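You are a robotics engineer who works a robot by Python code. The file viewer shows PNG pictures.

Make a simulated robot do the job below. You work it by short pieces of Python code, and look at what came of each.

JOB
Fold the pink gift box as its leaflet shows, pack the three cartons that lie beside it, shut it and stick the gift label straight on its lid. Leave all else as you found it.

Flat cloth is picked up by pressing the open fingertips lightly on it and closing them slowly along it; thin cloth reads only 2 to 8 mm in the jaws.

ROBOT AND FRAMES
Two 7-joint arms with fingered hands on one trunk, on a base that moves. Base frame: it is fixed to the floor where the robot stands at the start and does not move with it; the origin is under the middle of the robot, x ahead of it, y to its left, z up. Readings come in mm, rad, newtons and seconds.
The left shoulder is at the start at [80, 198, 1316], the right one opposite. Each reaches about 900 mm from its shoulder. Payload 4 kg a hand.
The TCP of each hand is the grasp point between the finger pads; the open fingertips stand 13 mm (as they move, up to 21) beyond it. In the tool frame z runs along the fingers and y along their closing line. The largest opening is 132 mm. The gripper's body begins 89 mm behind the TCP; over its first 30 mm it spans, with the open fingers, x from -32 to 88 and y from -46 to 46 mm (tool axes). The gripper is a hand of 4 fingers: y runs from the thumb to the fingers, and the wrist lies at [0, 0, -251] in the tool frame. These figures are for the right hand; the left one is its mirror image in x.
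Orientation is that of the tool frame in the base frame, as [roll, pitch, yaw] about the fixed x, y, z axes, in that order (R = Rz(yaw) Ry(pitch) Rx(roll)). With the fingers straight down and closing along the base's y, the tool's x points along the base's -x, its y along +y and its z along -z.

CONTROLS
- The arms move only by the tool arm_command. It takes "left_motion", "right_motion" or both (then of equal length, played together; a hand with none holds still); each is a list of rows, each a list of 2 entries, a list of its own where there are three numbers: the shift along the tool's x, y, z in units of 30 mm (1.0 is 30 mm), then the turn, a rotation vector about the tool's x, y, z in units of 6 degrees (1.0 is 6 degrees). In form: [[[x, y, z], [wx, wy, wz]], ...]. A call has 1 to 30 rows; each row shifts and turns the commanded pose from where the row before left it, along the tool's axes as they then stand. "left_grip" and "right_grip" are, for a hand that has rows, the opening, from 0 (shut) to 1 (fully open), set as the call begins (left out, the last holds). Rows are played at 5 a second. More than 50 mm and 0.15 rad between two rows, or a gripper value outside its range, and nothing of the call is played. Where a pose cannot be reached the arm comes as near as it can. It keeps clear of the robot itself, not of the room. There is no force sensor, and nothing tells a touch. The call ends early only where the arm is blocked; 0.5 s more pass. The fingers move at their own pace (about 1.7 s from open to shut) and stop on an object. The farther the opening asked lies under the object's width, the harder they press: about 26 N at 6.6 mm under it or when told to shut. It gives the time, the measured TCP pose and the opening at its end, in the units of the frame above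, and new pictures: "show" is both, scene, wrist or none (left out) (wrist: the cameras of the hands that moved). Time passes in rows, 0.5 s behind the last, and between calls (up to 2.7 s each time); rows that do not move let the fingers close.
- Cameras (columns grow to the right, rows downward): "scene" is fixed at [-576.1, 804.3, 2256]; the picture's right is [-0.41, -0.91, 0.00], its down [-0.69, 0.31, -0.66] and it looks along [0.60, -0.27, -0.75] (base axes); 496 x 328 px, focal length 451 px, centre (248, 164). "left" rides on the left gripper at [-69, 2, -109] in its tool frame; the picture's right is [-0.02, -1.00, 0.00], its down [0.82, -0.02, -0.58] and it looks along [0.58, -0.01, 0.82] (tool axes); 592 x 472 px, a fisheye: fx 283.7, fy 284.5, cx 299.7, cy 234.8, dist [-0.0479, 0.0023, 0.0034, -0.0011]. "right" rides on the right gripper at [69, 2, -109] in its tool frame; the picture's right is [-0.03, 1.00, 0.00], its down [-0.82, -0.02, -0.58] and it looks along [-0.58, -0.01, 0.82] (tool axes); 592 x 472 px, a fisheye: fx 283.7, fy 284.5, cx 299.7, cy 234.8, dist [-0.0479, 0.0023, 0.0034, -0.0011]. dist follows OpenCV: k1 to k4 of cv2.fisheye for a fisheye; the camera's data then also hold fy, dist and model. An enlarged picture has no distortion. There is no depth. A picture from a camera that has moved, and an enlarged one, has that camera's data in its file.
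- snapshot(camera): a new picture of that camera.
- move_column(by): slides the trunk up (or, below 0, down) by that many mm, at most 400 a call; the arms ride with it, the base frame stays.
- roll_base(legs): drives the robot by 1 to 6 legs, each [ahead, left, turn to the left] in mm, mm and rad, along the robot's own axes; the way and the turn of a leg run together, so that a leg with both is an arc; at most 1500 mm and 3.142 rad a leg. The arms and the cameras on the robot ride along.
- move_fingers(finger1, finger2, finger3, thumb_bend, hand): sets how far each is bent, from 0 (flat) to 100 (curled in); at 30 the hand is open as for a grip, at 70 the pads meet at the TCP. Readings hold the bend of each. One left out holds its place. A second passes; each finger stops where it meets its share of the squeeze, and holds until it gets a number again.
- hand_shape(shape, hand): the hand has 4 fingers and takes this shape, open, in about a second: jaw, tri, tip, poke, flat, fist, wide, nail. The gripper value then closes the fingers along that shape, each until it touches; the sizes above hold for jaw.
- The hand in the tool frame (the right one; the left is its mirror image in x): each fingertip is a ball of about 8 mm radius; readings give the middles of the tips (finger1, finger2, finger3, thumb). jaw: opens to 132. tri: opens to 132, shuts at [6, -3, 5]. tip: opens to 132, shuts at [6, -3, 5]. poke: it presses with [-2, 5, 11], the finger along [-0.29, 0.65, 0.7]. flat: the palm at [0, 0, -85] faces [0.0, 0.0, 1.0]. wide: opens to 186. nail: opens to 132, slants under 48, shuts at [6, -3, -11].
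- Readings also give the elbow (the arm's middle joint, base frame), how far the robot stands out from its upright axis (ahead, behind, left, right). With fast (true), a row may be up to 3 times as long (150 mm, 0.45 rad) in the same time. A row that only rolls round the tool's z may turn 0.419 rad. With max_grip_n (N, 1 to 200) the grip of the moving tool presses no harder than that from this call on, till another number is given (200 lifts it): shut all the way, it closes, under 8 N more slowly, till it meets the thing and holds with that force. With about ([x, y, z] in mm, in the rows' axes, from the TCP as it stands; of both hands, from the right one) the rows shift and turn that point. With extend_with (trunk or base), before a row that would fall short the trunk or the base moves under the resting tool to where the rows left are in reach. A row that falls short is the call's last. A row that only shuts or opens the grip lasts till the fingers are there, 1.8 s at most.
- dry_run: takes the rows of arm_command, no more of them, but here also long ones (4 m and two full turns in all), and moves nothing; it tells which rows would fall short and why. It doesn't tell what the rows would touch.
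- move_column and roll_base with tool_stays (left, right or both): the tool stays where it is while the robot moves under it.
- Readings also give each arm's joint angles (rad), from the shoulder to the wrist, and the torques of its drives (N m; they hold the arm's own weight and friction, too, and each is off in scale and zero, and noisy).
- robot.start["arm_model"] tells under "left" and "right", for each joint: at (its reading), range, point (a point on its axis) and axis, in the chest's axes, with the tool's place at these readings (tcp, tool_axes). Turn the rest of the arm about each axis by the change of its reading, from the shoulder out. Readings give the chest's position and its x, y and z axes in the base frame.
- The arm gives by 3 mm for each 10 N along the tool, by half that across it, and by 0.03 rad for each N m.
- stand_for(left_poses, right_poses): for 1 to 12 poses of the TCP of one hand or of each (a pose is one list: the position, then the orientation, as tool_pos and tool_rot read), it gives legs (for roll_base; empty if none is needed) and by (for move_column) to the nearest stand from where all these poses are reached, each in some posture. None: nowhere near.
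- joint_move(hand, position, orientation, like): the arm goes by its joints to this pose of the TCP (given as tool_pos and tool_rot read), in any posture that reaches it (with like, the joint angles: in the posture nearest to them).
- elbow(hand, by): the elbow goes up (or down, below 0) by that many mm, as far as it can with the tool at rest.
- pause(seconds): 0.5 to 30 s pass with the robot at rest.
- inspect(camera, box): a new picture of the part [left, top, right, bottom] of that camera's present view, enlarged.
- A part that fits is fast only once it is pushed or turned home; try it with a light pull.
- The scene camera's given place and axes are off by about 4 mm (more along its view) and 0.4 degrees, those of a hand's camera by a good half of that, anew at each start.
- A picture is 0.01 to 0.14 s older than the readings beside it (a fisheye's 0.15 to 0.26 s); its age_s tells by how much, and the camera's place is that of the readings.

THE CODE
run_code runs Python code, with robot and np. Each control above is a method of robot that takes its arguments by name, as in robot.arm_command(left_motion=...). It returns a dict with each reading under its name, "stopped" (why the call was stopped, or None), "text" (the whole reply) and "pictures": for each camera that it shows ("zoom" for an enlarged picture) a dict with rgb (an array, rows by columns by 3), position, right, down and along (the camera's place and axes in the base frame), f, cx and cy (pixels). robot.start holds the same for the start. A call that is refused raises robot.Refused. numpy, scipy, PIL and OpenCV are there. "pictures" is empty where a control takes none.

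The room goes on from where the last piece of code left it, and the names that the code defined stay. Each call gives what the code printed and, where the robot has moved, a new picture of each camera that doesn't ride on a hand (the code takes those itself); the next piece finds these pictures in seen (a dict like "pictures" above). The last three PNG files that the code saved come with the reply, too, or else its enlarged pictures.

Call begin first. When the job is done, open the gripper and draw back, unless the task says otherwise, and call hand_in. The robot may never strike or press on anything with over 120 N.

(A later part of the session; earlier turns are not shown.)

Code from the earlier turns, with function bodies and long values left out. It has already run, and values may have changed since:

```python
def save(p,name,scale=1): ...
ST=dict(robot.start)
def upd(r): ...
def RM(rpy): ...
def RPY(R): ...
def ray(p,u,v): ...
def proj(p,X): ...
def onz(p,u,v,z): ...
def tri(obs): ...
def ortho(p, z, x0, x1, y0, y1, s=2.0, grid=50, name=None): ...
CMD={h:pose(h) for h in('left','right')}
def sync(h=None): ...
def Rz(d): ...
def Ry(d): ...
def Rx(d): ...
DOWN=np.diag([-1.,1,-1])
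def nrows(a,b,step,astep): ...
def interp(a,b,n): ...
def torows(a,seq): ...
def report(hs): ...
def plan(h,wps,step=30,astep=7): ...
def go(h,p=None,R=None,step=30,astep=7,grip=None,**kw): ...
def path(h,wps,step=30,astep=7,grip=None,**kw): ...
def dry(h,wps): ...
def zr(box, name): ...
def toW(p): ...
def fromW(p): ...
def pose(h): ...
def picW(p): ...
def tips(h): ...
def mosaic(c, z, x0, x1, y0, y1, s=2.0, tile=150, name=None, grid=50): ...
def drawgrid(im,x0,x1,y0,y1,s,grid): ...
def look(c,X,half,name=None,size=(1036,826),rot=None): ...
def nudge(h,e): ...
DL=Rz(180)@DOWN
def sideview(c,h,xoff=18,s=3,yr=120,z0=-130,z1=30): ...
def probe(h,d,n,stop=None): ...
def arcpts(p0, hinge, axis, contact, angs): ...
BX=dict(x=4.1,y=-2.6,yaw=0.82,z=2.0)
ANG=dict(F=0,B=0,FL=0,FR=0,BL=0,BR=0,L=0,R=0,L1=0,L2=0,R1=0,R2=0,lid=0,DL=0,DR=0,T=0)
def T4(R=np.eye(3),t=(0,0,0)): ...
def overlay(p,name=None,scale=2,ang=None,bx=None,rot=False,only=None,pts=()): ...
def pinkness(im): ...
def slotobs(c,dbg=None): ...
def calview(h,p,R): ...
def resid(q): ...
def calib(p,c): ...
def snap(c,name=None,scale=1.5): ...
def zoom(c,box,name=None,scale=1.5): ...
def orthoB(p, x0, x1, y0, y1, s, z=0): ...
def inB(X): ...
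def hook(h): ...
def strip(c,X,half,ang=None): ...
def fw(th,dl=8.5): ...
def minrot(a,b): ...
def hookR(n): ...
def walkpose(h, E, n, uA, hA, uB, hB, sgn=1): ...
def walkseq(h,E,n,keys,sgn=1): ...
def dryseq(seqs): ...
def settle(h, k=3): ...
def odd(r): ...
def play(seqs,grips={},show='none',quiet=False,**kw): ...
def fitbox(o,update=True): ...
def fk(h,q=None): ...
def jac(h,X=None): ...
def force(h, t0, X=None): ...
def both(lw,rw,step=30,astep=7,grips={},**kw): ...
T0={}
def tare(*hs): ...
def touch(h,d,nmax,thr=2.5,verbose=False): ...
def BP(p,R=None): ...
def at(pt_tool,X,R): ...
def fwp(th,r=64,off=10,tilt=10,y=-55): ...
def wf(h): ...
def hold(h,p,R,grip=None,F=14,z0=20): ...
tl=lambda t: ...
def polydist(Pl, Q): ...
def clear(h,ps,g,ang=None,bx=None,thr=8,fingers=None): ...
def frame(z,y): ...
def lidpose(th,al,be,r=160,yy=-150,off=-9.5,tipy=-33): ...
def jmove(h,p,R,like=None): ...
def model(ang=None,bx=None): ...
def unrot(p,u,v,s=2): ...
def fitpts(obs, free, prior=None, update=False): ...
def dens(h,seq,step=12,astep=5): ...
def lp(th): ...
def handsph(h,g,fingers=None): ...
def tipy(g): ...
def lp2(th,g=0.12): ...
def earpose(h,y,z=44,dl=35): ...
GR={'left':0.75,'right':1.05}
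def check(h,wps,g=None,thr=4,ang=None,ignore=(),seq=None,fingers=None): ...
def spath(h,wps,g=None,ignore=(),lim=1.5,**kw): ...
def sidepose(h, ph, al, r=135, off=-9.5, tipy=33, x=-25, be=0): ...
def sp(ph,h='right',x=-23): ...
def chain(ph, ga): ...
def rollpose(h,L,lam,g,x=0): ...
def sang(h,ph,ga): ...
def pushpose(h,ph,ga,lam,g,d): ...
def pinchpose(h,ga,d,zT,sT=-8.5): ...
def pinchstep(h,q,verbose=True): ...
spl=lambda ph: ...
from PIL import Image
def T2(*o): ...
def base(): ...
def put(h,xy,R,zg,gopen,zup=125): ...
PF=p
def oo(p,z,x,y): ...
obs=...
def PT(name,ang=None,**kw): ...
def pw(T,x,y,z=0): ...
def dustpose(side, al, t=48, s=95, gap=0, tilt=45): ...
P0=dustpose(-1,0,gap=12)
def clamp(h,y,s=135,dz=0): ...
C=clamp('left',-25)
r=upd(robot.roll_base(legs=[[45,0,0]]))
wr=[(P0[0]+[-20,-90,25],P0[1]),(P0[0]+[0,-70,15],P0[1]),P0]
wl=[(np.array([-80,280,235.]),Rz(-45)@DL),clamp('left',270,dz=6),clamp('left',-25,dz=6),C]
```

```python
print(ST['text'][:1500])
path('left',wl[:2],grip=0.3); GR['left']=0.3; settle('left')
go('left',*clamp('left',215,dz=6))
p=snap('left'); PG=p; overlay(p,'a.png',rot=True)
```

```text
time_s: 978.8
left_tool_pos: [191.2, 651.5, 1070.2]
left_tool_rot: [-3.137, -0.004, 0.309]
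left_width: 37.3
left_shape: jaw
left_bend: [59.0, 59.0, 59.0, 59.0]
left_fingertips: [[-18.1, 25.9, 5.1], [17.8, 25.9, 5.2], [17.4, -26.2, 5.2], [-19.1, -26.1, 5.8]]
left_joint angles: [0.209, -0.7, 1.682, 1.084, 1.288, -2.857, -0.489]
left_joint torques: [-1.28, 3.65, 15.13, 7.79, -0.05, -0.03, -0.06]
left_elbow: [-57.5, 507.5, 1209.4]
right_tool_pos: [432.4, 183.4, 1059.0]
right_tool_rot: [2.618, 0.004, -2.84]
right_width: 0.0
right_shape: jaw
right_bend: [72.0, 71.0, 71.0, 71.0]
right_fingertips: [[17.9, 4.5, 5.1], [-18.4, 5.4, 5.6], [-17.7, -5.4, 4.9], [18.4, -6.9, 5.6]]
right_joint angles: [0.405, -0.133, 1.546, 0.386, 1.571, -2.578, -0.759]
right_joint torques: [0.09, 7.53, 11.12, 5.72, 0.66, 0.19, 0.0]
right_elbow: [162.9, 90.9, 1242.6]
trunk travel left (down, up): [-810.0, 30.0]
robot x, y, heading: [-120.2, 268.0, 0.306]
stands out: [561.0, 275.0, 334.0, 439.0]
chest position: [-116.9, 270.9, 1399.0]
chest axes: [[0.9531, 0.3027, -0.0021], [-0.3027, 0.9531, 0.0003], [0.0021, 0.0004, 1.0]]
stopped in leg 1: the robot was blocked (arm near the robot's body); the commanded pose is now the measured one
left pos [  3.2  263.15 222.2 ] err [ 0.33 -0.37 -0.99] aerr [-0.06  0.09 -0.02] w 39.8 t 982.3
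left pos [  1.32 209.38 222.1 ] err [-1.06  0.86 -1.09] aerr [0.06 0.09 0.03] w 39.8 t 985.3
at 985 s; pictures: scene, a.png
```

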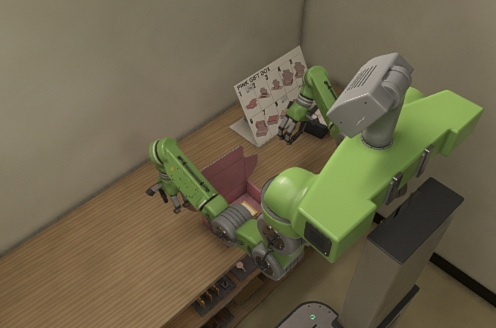

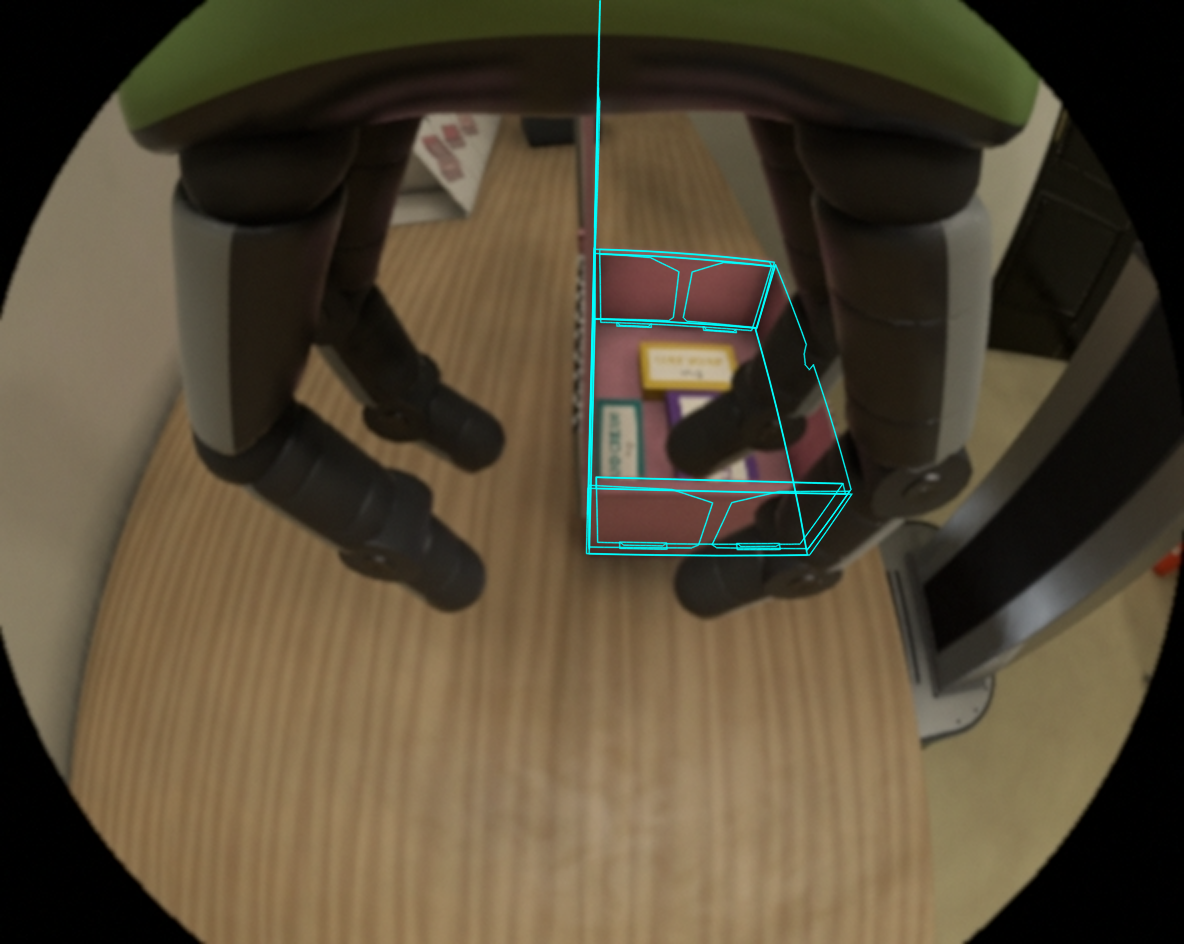

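```python
ANG['lid']=0; ANG['DR']=0
C=clamp('left',-25)
path('left',[clamp('left',-25,dz=6),C],step=25); settle('left')
play({'left':[CMD['left']]*6},grips={'left':0.0},max_grip_n=26); GR['left']=0
tare('left')
touch('left',np.array([0,0,-1.]),5,thr=5,verbose=True)
P0=dustpose(-1,0,gap=12)
wr=[(P0[0]+[-20,-90,25],P0[1]),(P0[0]+[0,-70,15],P0[1]),P0]
path('right',wr); settle('right')
p=snap('right'); overlay(p,'a.png',rot=True)
p=snap('left'); overlay(p,'b.png',rot=True)
```

```text
left pos [  1.99 -31.62 217.7 ] err [-0.66 -0.13  0.55] aerr [0.06 0.09 0.03] w 39.8 t 988.7
left pos [  2.58 -31.07 217.3 ] err [-0.2   0.59 -0.93] aerr [ 0.17  0.11 -0.06] w 1.1 t 993.6
[  2.78 -31.66 217.23] [ 0.62 -0.82 -1.03] [-0.98 -0.01  0.98]
[  2.78 -31.66 216.23] [ 0.59 -0.92 -0.33] [-0.46  1.6   3.27]
[  2.78 -31.66 215.23] [ 0.68 -0.95  0.67] [-0.57  1.38  3.44]
[  2.78 -31.66 214.23] [ 0.78 -0.98  1.57] [-1.15  0.49  5.88]
left touch cmd [  2.78 -31.66 214.23] pos [  3.56 -32.63 215.8 ] f [-1.15  0.49  5.88]
right pos [  43.16 -162.07  174.8 ] err [ 1.91 -1.88 -0.51] aerr [0.05 0.12 0.16] w 0.0 t 997.2
at 1000 s; pictures: scene, a.png, b.png
```

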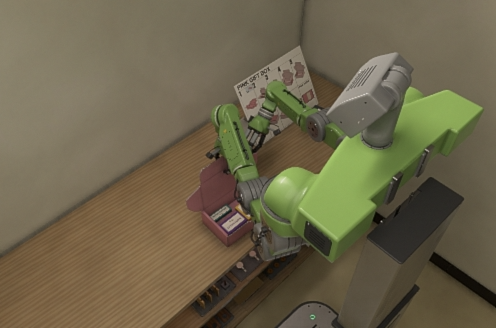

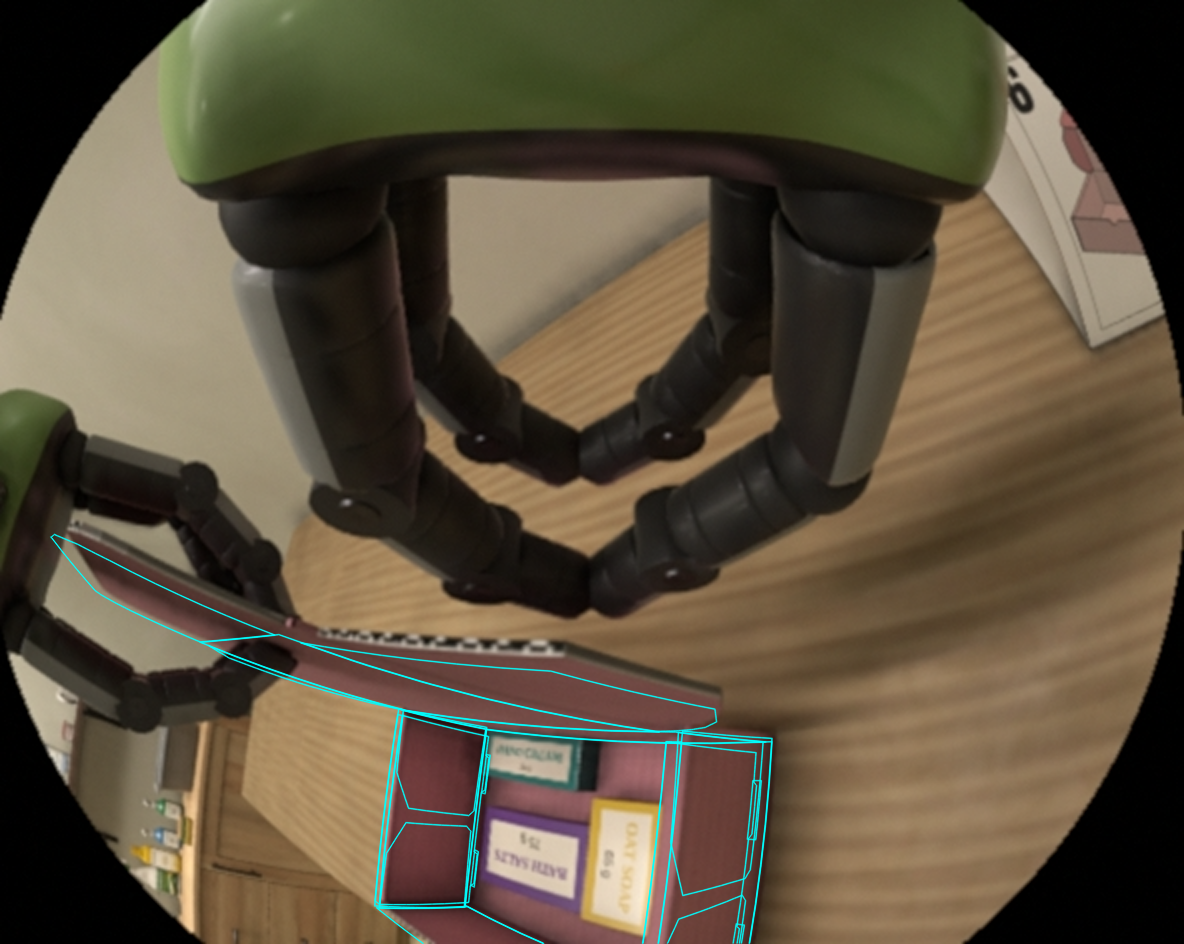

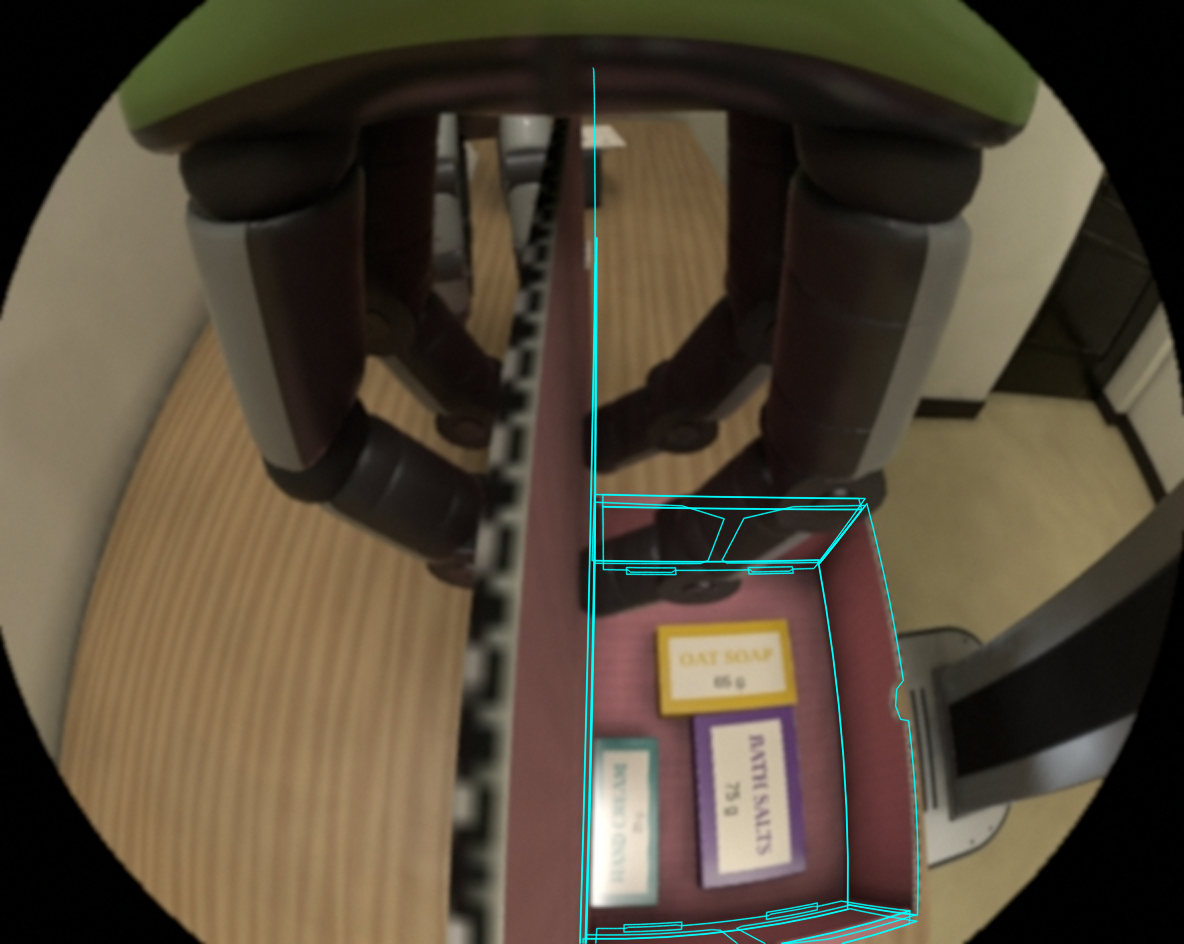

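```python
ANG['lid']=-0.5
tare('right')
play({'right':[dustpose(-1,0,gap=6)]+[dustpose(-1,a) for a in range(0,61,5)]})
print(force('right',T0['right']),force('left',T0['left']))
p=snap('right'); overlay(p,'a.png',rot=True,ang={**ANG,'DR':60})
```

```text
right pos [ -18.35 -153.07  177.  ] err [-1.81  1.34  0.41] aerr [0.18 0.26 0.11] w 0.0 t 1003.3
[ 3.35 -3.54 -0.66] [-1.    0.11  5.3 ]
at 1003 s; pictures: scene, a.png
```

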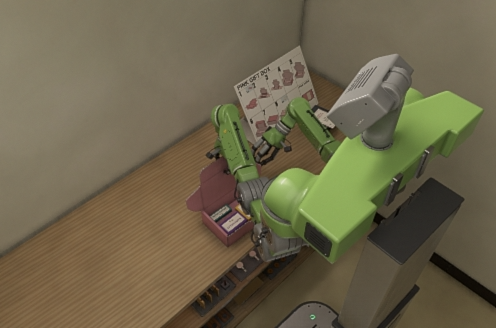

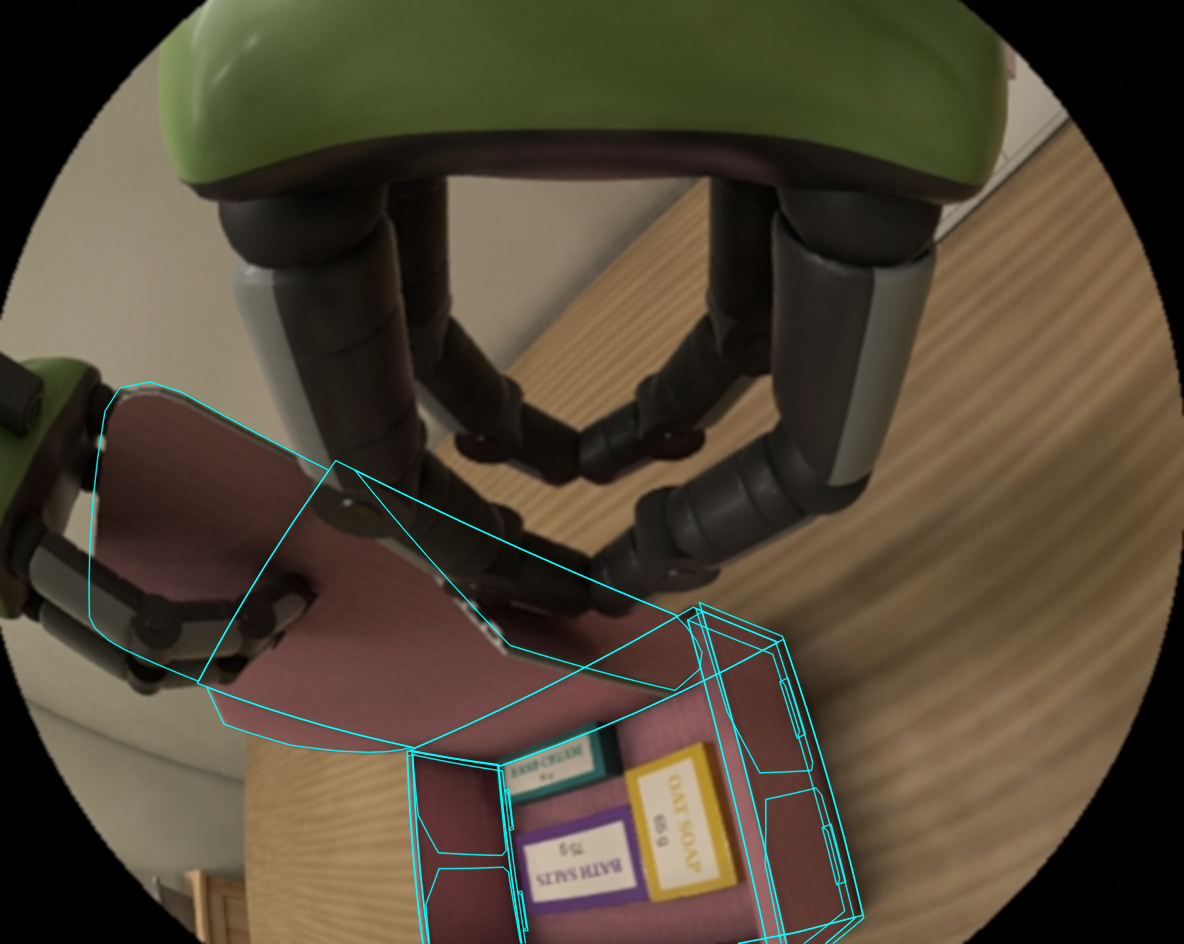

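```python
play({'right':[dustpose(-1,a) for a in list(range(65,101,5))+[103]]})
print(force('right',T0['right']),force('left',T0['left']))
p=snap('right'); overlay(p,'a.png',rot=True,ang={**ANG,'DR':103})
play({'right':[dustpose(-1,a) for a in range(98,47,-5)]+[dustpose(-1,45,gap=10)]})
p=snap('right'); PH=p; overlay(p,'b.png',rot=True,ang={**ANG,'DR':65})
```

```text
right pos [ -36.96 -126.74  177.6 ] err [-2.61 -0.62  0.59] aerr [ 0.16  0.05 -0.18] w 0.0 t 1005.5
[-0.98 -5.    2.89] [-0.59  0.07  5.7 ]
right pos [   0.47 -167.62  175.4 ] err [-0.59 -0.33 -0.74] aerr [ 0.32  0.26 -0.19] w 0.0 t 1008.2
at 1008 s; pictures: scene, a.png, b.png
```

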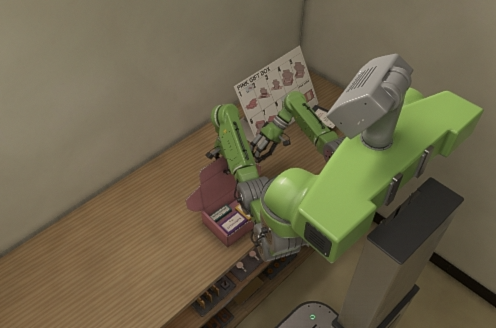

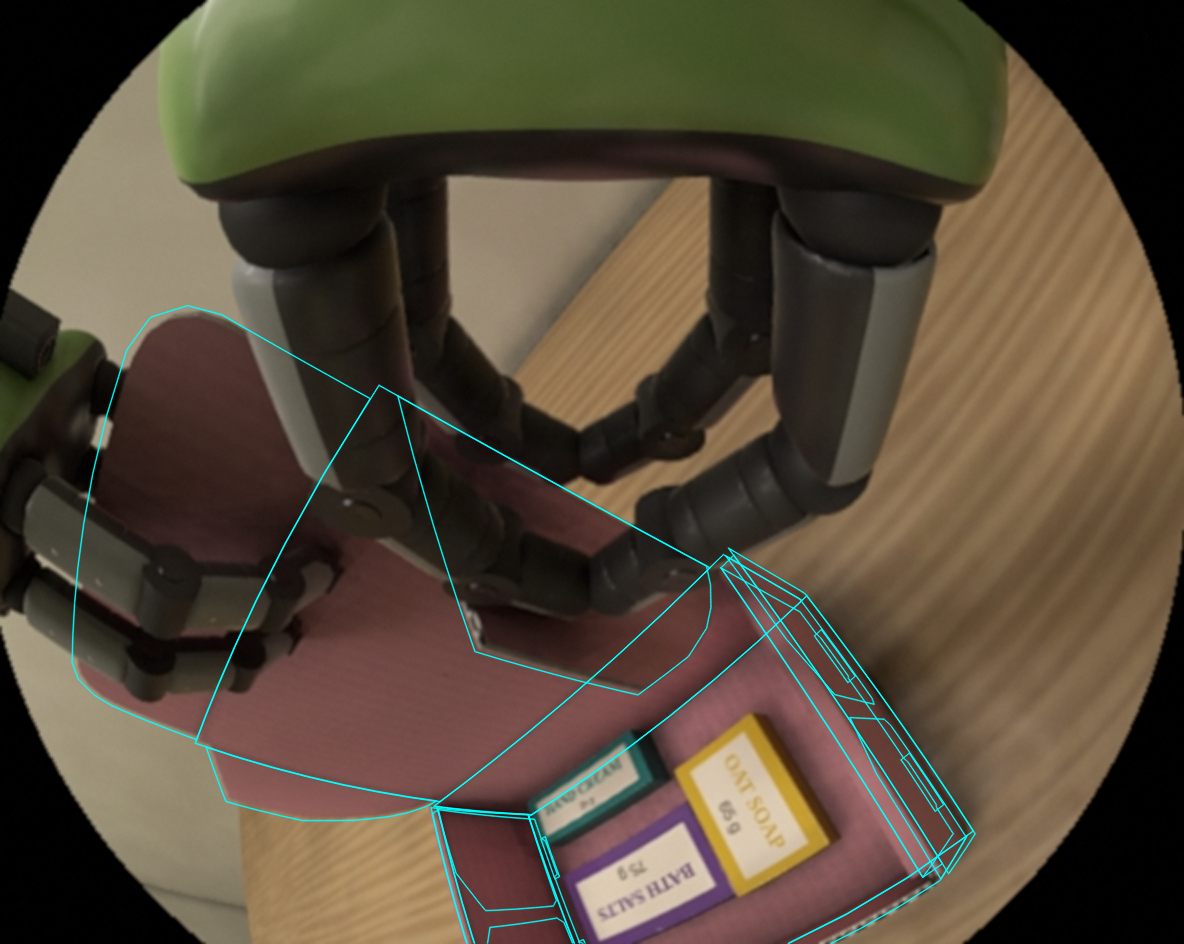

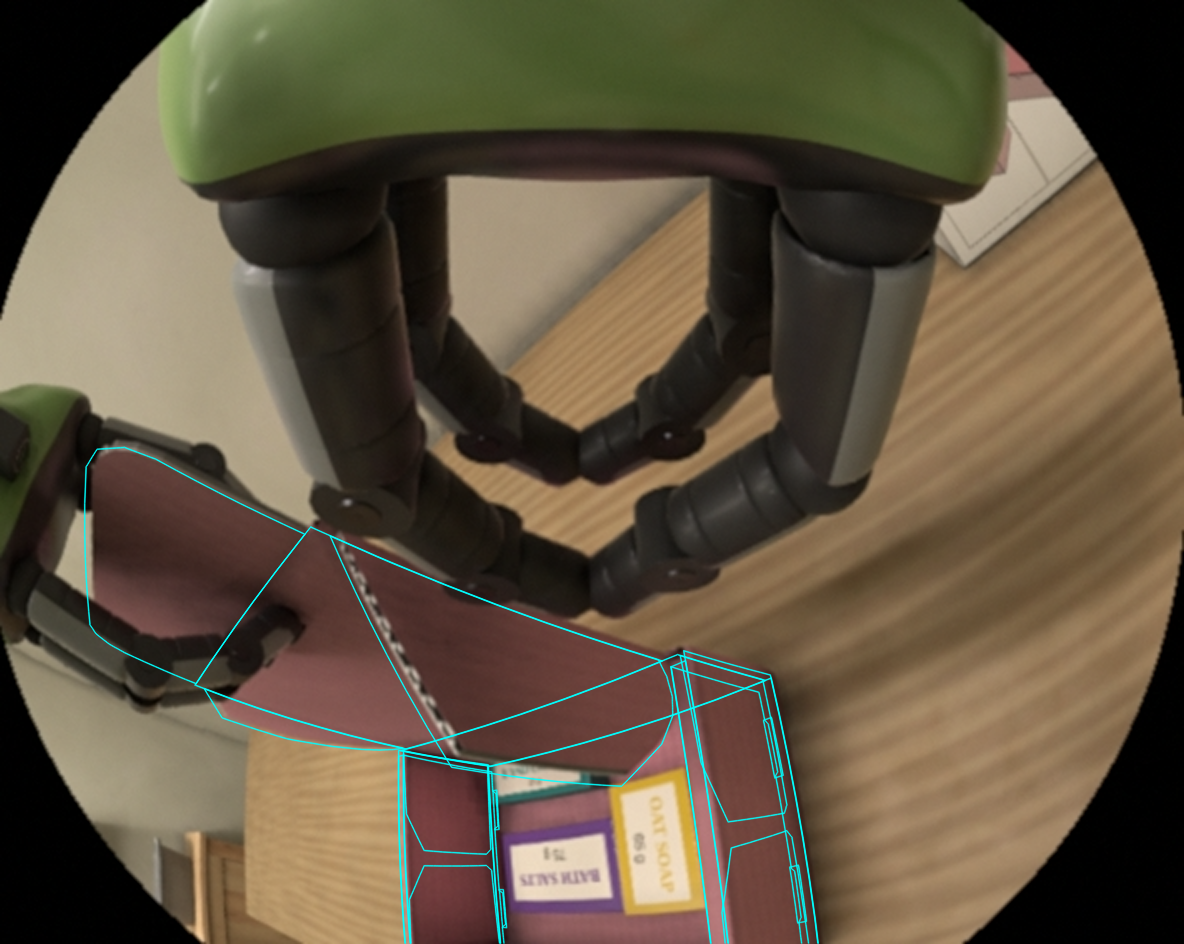

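```python
ANG['DR']=62
p0,R0_=CMD['left']
play({'left':[(p0+[0,0,2],R0_)]*5},grips={'left':0.3}); GR['left']=0.3
P0=dustpose(1,0,gap=12)
wl=[clamp('left',-25,dz=8),clamp('left',255,dz=8)]
print(check('left',wl)); path('left',wl,step=25)
wl=[(np.array([10,270,215.]),Rx(-20)@Rz(-45)@DL),(P0[0]+[0,80,20],P0[1]),P0]
print(check('left',wl,g=0.0,thr=10)); print(dry('left',wl+[dustpose(1,a) for a in (0,30,60,90,106)]))
p1,R1_=CMD['right']
wr=[(p1+[0,-70,40],R1_),clamp('right',-240,dz=22),clamp('right',25,dz=22),clamp('right',25)]
print(check('right',wr,g=0.3,thr=10)); print(dry('right',wr))
```

```text
left pos [  2.98 -32.46 215.8 ] err [ 0.21 -0.8  -0.43] aerr [-0.06  0.   -0.06] w 39.8 t 1009.7
{}
left pos [  6.85 248.3  224.2 ] err [ 0.58 -0.19 -0.92] aerr [-0.06  0.09 -0.08] w 40.2 t 1013.4
{}
every row is in reach
left fingertips at the last pose, as now bent (base frame): [[356.0, 519.0, 992.0], [383.0, 543.0, 993.0], [357.0, 572.0, 953.0], [330.0, 547.0, 953.0]]
{}
every row is in reach
right fingertips at the last pose, as now bent (base frame): [[419.0, 452.0, 1012.0], [407.0, 486.0, 1011.0], [416.0, 489.0, 1012.0], [429.0, 454.0, 1012.0]]
at 1013 s; pictures: scene
```

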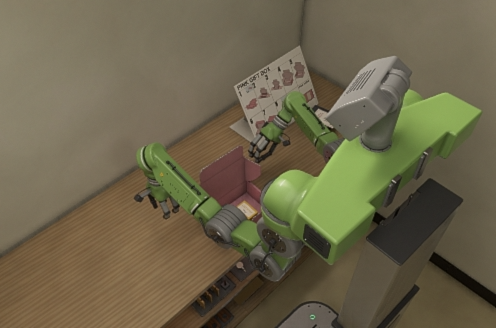

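```python
path('left',wl,grip=0.0); GR['left']=0; settle('left')
path('right',wr[:2],grip=0.3); GR['right']=0.3; settle('right')
go('right',*clamp('right',-170,dz=22))
p=snap('right'); overlay(p,'a.png',rot=True)
p=snap('left'); overlay(p,'b.png',rot=True)
```

```text
left pos [ 44.28 145.52 175.1 ] err [-0.52 -0.99  0.01] aerr [-0.28 -0.18  0.02] w 0.1 t 1017.6
right pos [   0.3  -245.18  240.  ] err [-1.65  1.31  0.88] aerr [-0.06 -0.21 -0.02] w 39.4 t 1024.6
right pos [   1.15 -176.21  241.7 ] err [-1.41  0.28  2.58] aerr [-0.11  0.04 -0.25] w 39.4 t 1028.7
at 1029 s; pictures: scene, a.png, b.png
```

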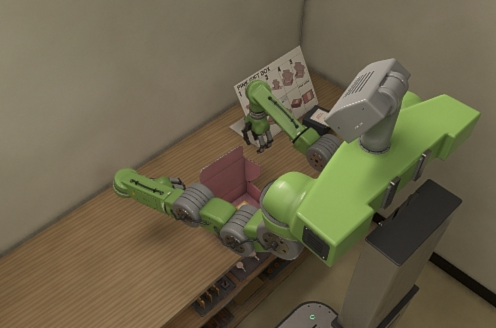

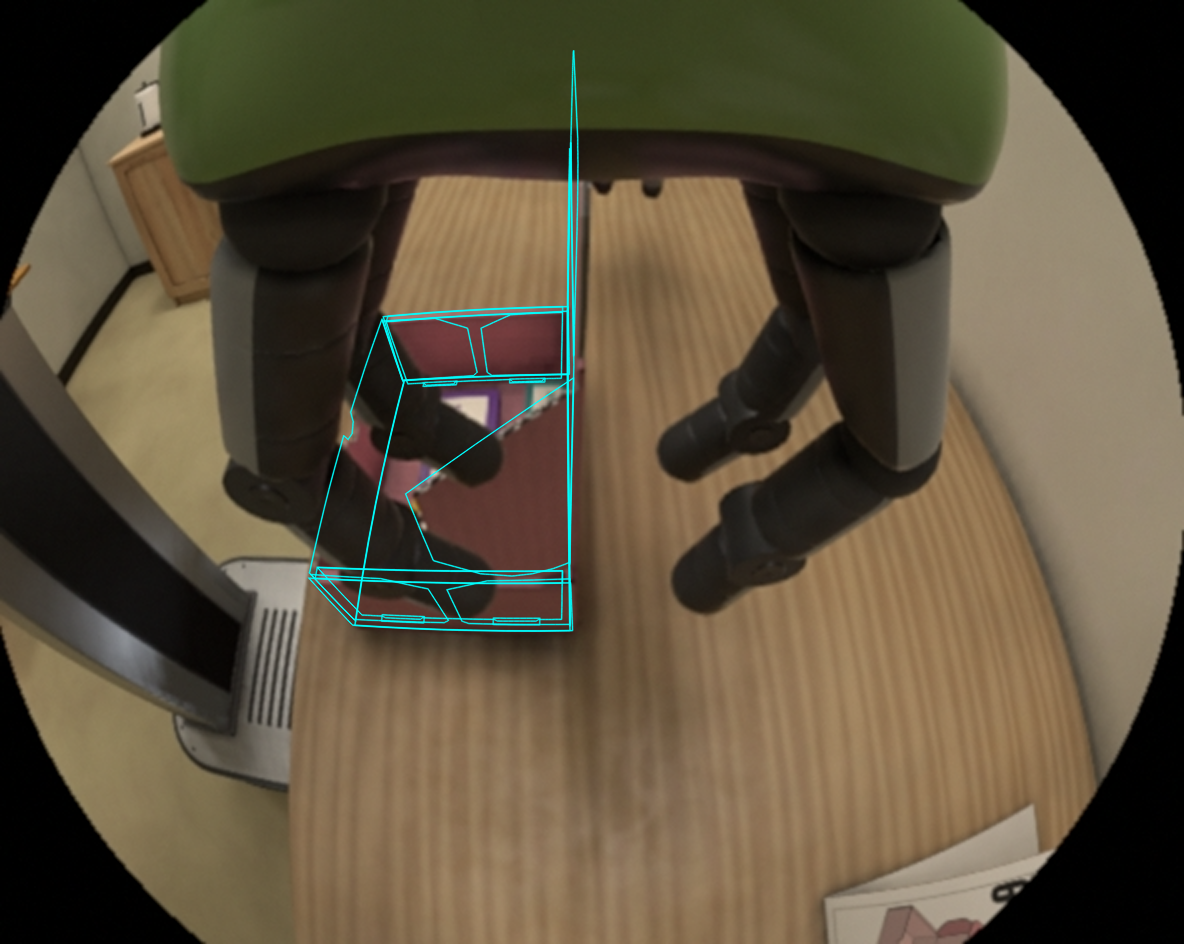

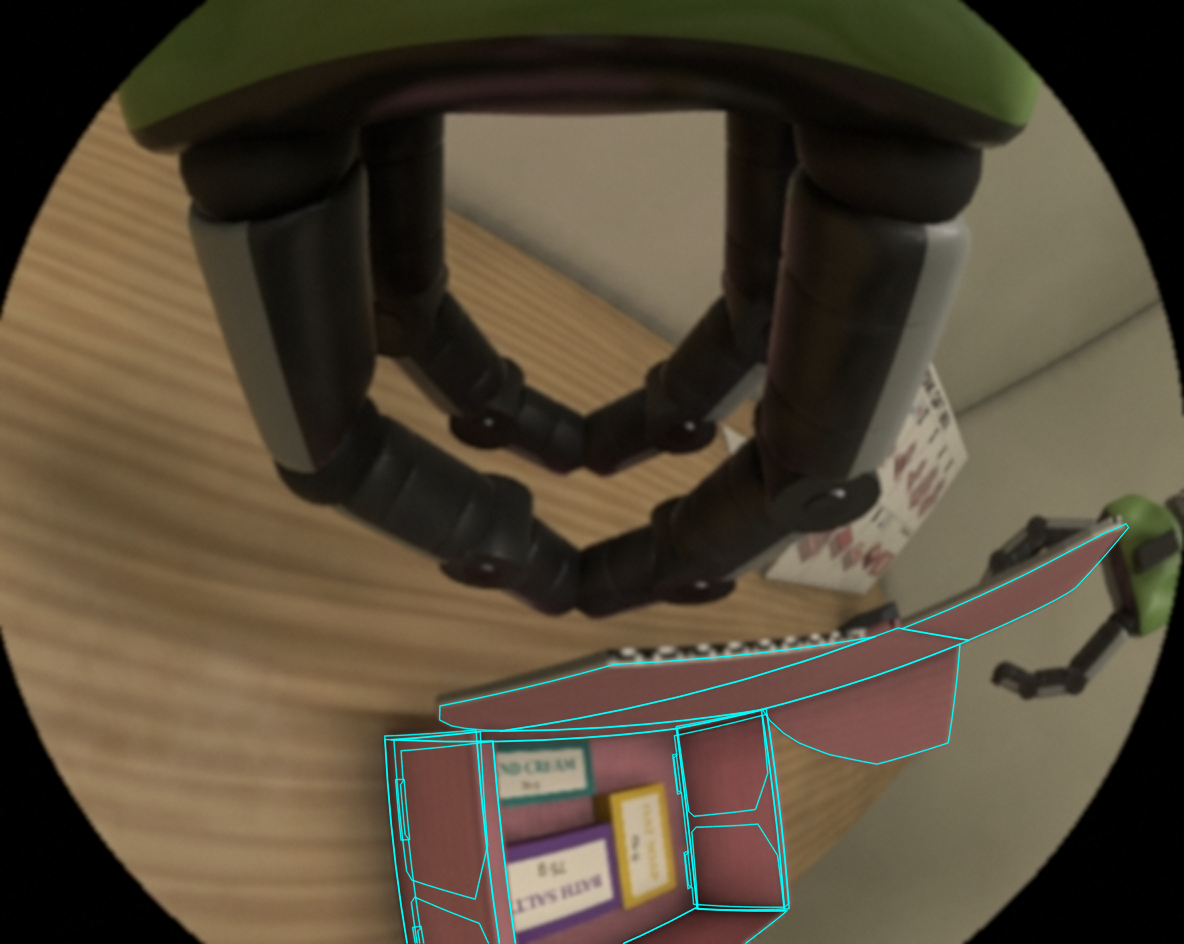

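```python
path('right',[clamp('right',25,dz=22),clamp('right',25)],step=25); settle('right')
play({'right':[CMD['right']]*6},grips={'right':0.0},max_grip_n=26); GR['right']=0
tare('right')
touch('right',np.array([0,0,-1.]),6,thr=5)
tare('left')
play({'left':[dustpose(1,0,gap=6)]+[dustpose(1,a) for a in list(range(0,101,5))+[103]]})
print(force('right',T0['right']),force('left',T0['left']))
p=snap('left'); overlay(p,'a.png',rot=True,ang={**ANG,'DL':103})
play({'left':[dustpose(1,a) for a in range(98,47,-5)]+[dustpose(1,45,gap=10)]})
p=snap('left'); PH=p; overlay(p,'b.png',rot=True,ang={**ANG,'DL':62})
```

```text
right pos [  4.67  19.7  216.1 ] err [ 0.41  1.2  -1.02] aerr [-0.06 -0.09 -0.14] w 39.4 t 1031.0
right pos [  3.56  16.8  218.3 ] err [ 0.07 -1.45  0.3 ] aerr [-0.04  0.04 -0.  ] w 0.9 t 1036.2
right touch cmd [  3.49  18.26 213.  ] pos [  3.05  18.53 216.1 ] f [ 0.61 -3.09  5.83]
left pos [-33.56 114.88 177.9 ] err [-1.3   1.1   0.89] aerr [ 0.45 -0.05  0.18] w 0.1 t 1043.3
[-0.02 -0.61  4.88] [-0.95  5.75  3.95]
left pos [  4.92 155.36 175.  ] err [ 1.05  1.04 -1.14] aerr [ 0.18 -0.22  0.26] w 0.1 t 1046.8
at 1047 s; pictures: scene, a.png, b.png
```

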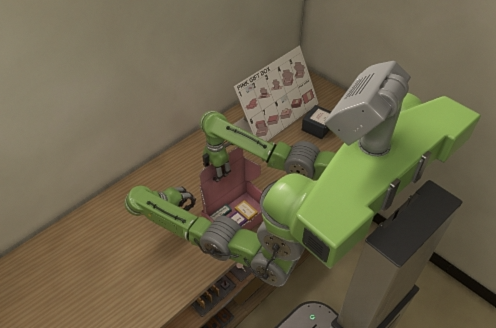

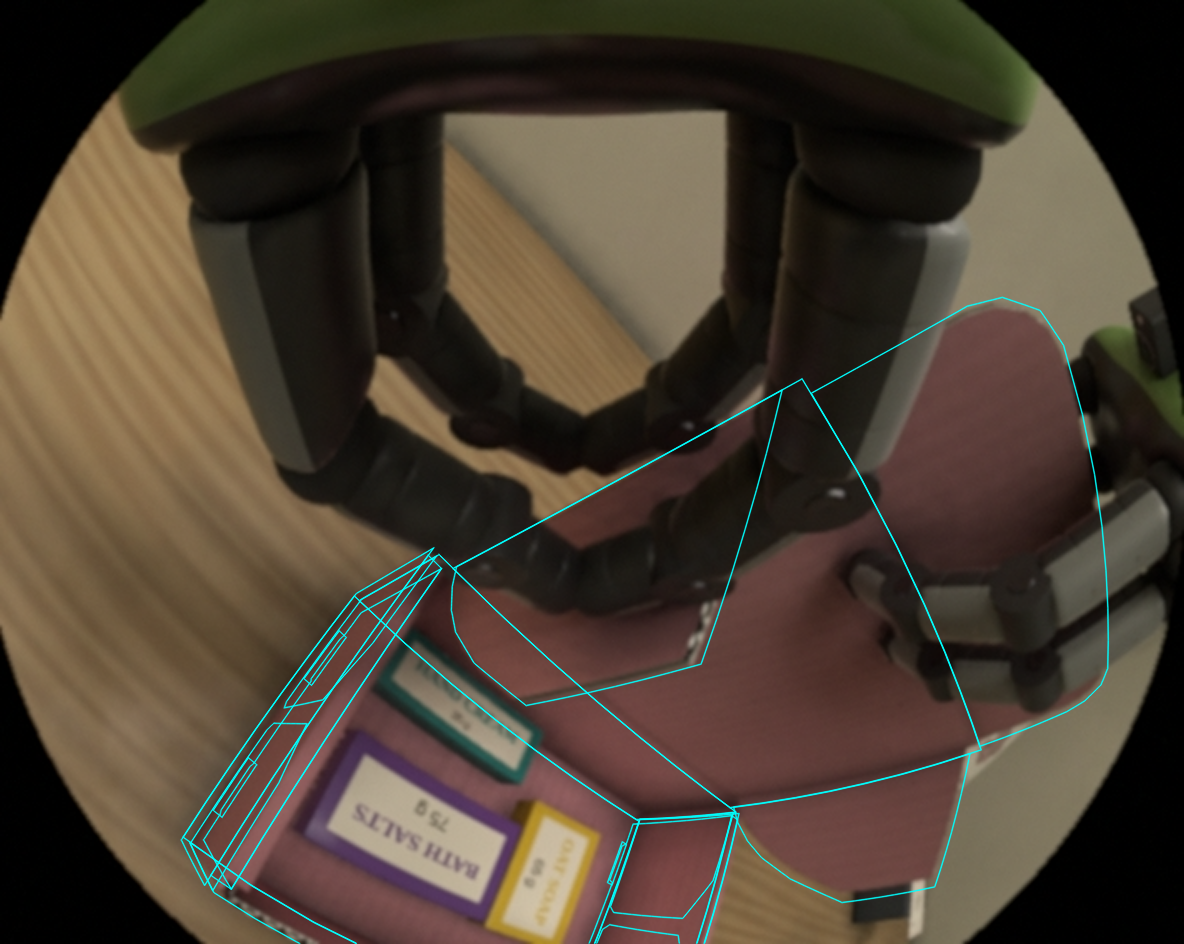

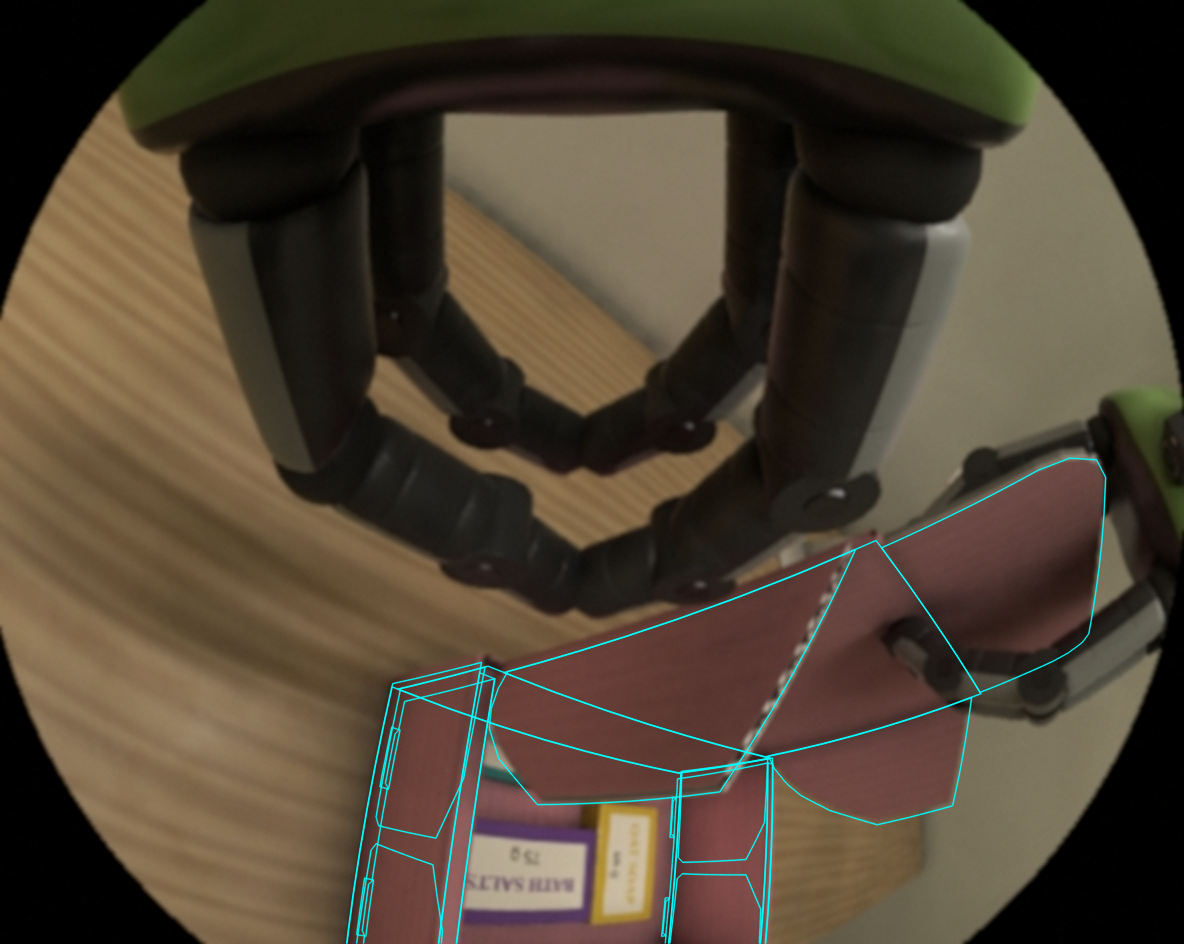

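```python
ANG['DL']=62
Rh=Ry(-15)@DL
p1,R1_=CMD['left']
H=BP(np.array([-30,112.4,52.]),Rh)
wl=[(p1+[0,60,10],R1_),(np.array([-100,220,150.]),Rx(-15)@Rh),BP(np.array([-42,112.4,105.]),Rh),H]
print(check('left',wl,g=0.25,thr=12)); print(dry('left',wl))
def tuckpose(th,phi,hand,t=48,y=-45):
    T=PT('T',lid=phi+(90-ANG['B']),T=th)
    R=Rz(BX['yaw'])@Ry(-hand)@Rz(90)@DOWN
    return (pw(T,t,y,-1)-R@np.array([0,0,5.]),R)
def tsched(th):
    phi=-1.5-8.5*np.clip((th-30)/70,0,1)
    lead=np.interp(th,[0,15,45,100],[0,12,12,-8])
    return th,phi,th+phi+lead
TS=[tsched(th) for th in list(range(0,40,4))+list(range(40,101,5))]
wr=[clamp('right',25,dz=20),tuckpose(*TS[0])]
print(dry('right',wr+[tuckpose(*a) for a in TS[::2]]))
for a in TS[::4]+[TS[-1]]:
    P=tuckpose(*a); print(np.round(a),np.round(P[0]),clear('right',P,0,ang={**ANG,'T':a[0],'lid':a[1]+1},thr=15))
```

```text
{'L': (11.6, 'th.tip', 28), 'L1': (11.6, 'th.tip', 28), 'L2': (11.6, 'f1.tip', 28), 'F': (10.7, 'f1.mid', 31)}
every row is in reach
left fingertips at the last pose, as now bent (base frame): [[273.0, 514.0, 845.0], [307.0, 523.0, 854.0], [304.0, 533.0, 854.0], [270.0, 523.0, 845.0]]
every row is in reach
right fingertips at the last pose, as now bent (base frame): [[416.0, 378.0, 1015.0], [405.0, 412.0, 1015.0], [407.0, 413.0, 1027.0], [417.0, 377.0, 1027.0]]
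[ 0. -2. -2.] [  5. -52. 275.] {'T': (-4.3, 'f2.tip')}
[16. -2. 26.] [-10. -51. 273.] {'T': (-4.4, 'f2.tip')}
[32. -2. 42.] [-23. -51. 268.] {'T': (-4.4, 'f2.tip')}
[50. -4. 56.] [-29. -51. 259.] {'T': (-4.4, 'f2.tip')}
[70. -6. 67.] [-32. -51. 245.] {'T': (-4.3, 'f1.tip')}
[90. -9. 77.] [-31. -51. 230.] {'T': (-4.3, 'f1.tip')}
[100. -10.  82.] [-29. -51. 222.] {'T': (-4.4, 'f2.tip')}
at 1047 s; pictures: scene
```

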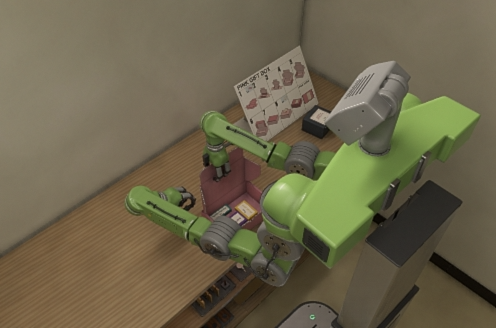

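```python
p0,R0_=CMD['right']
play({'right':[(p0+[0,0,3],R0_)]*5},grips={'right':0.25}); GR['right']=0.25
path('right',wr,step=20); settle('right')
path('left',wl[:3],grip=0.25); GR['left']=0.25; settle('left')
go('left',*H,step=15); settle('left')
play({'left':[CMD['left']]*6},grips={'left':0.0},max_grip_n=18); GR['left']=0.1
tare('left'); touch('left',np.array([0,0,-1.]),5,thr=4)
p=snap('left'); overlay(p,'a.png',rot=True)
p=snap('right'); overlay(p,'b.png',rot=True)
```

```text
right pos [  2.66  18.97 216.2 ] err [-0.83  0.71  0.2 ] aerr [ 0.02 -0.08 -0.06] w 31.9 t 1048.2
right pos [  4.42 -50.71 274.6 ] err [-0.88  0.8  -0.49] aerr [ 0.06 -0.21  0.32] w 32.2 t 1050.0
left pos [-115.45  107.18  105.9 ] err [ 1.67  0.22 -1.1 ] aerr [-0.03 -0.13  0.21] w 32.8 t 1055.8
left pos [-105.72  106.14   51.8 ] err [-0.6  -0.72 -2.2 ] aerr [-0.03  0.22 -0.25] w 32.8 t 1059.3
left pos [-104.93  107.67   52.6 ] err [-0.46  1.09  0.07] aerr [-0.    0.    0.08] w 5.0 t 1063.5
left touch cmd [-104.46  106.59   48.53] pos [-103.89  106.62   51.7 ] f [-1.4  -0.23  6.8 ]
at 1065 s; pictures: scene, a.png, b.png
```

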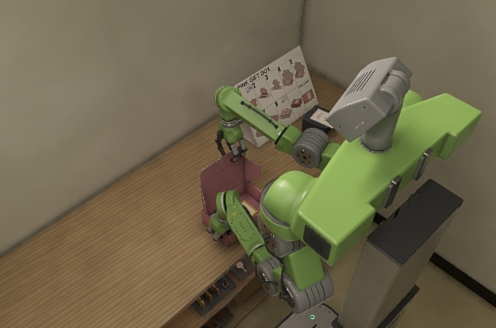

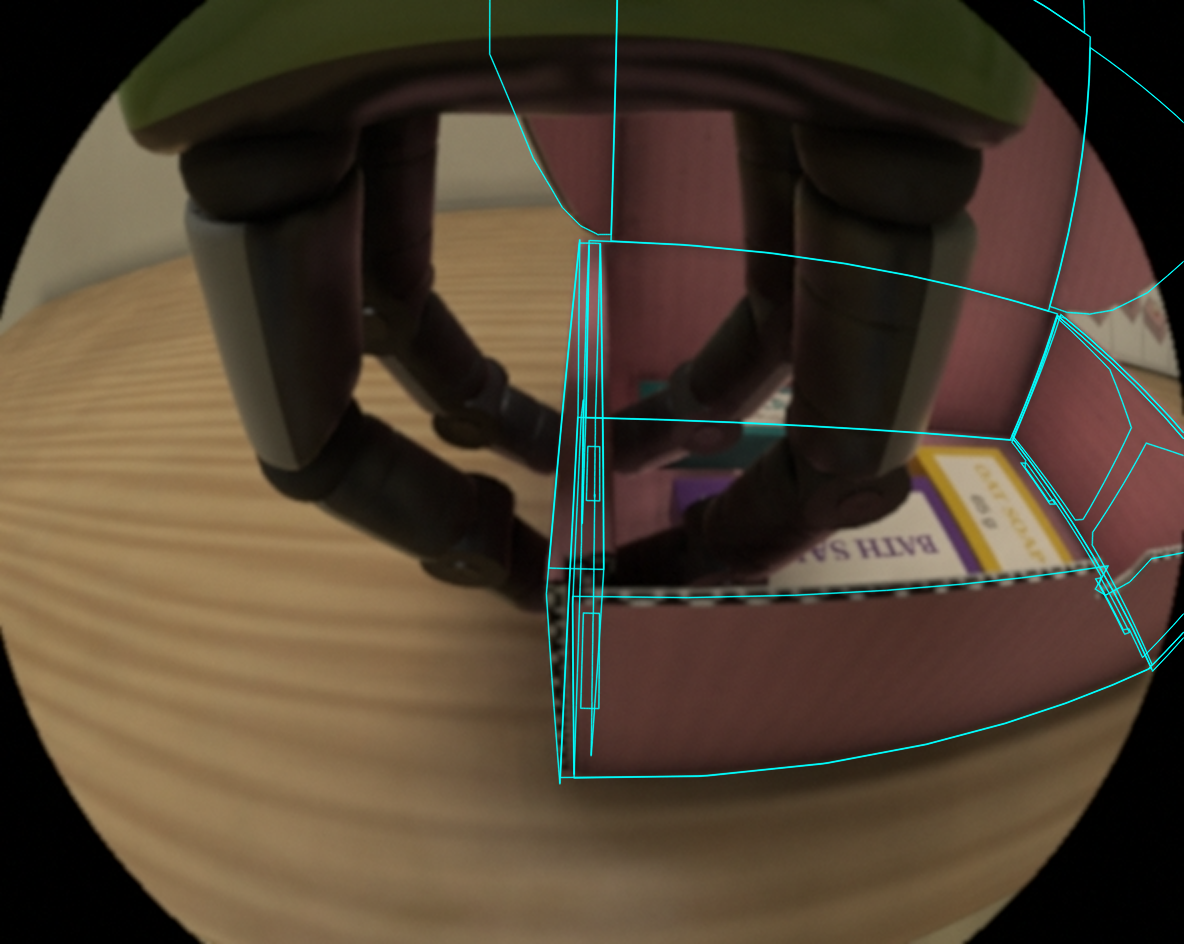

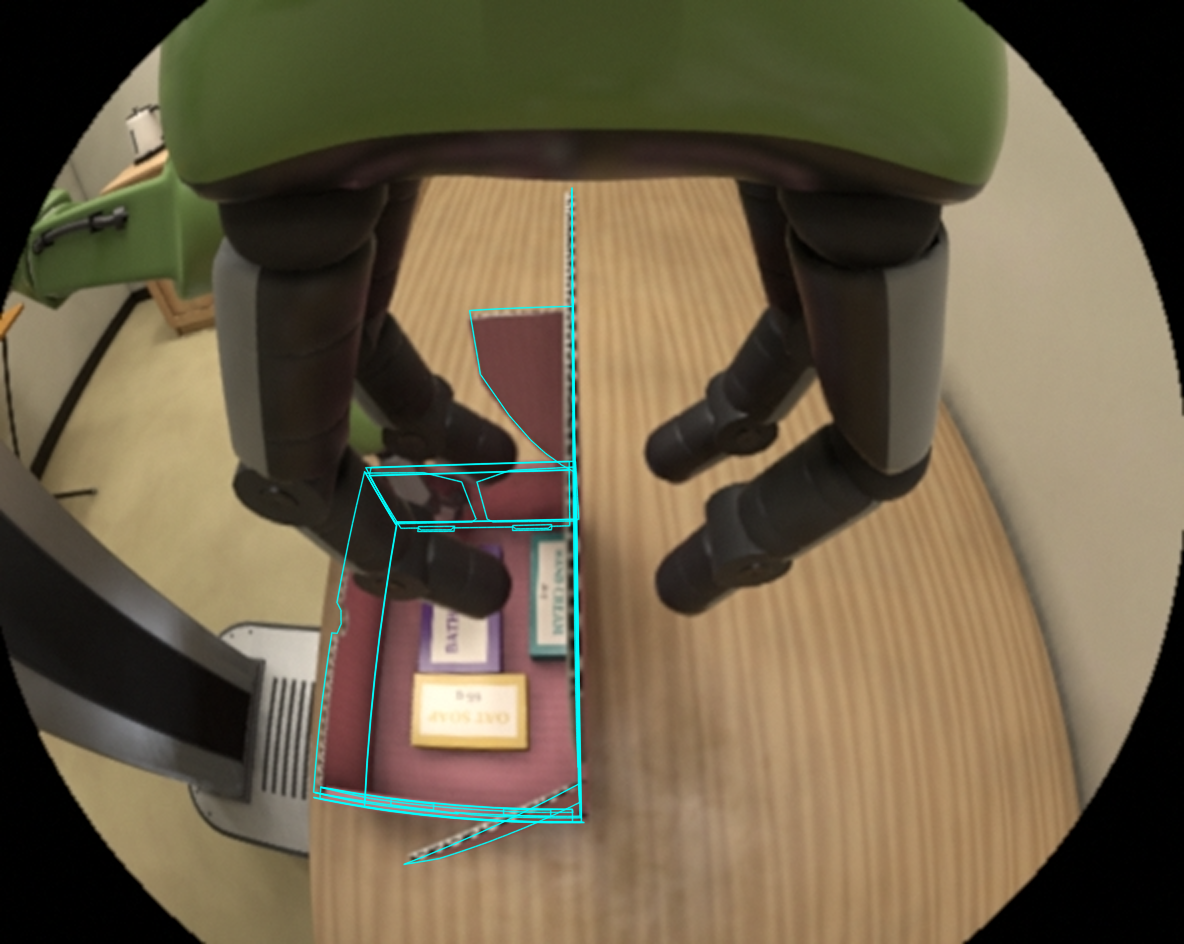

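```python
print(dry('right',[tuckpose(*a) for a in TS[::2]]+[tuckpose(*TS[-1])]))
play({'right':[CMD['right']]*6},grips={'right':0.0},max_grip_n=24); GR['right']=0
tare('right')
S1=[a for a in TS if a[0]<=45]
play({'right':dens('right',[tuckpose(*a) for a in S1],step=10,astep=4)})
print(force('right',T0['right']))
a=S1[-1]
p=snap('right'); overlay(p,'a.png',rot=True,ang={**ANG,'T':a[0],'lid':a[1]+1})
```

```text
every row is in reach
right fingertips at the last pose, as now bent (base frame): [[414.0, 377.0, 997.0], [403.0, 411.0, 997.0], [410.0, 413.0, 1045.0], [420.0, 378.0, 1045.0]]
right pos [  5.68 -52.04 274.6 ] err [-0.11 -0.91 -0.2 ] aerr [-0.06  0.   -0.  ] w 0.0 t 1068.2
right pos [-28.81 -51.15 264.6 ] err [-1.13  0.08  3.18] aerr [0.12 0.24 0.03] w 0.0 t 1072.2
[-2.84  0.23  3.47]
at 1072 s; pictures: scene, a.png
```

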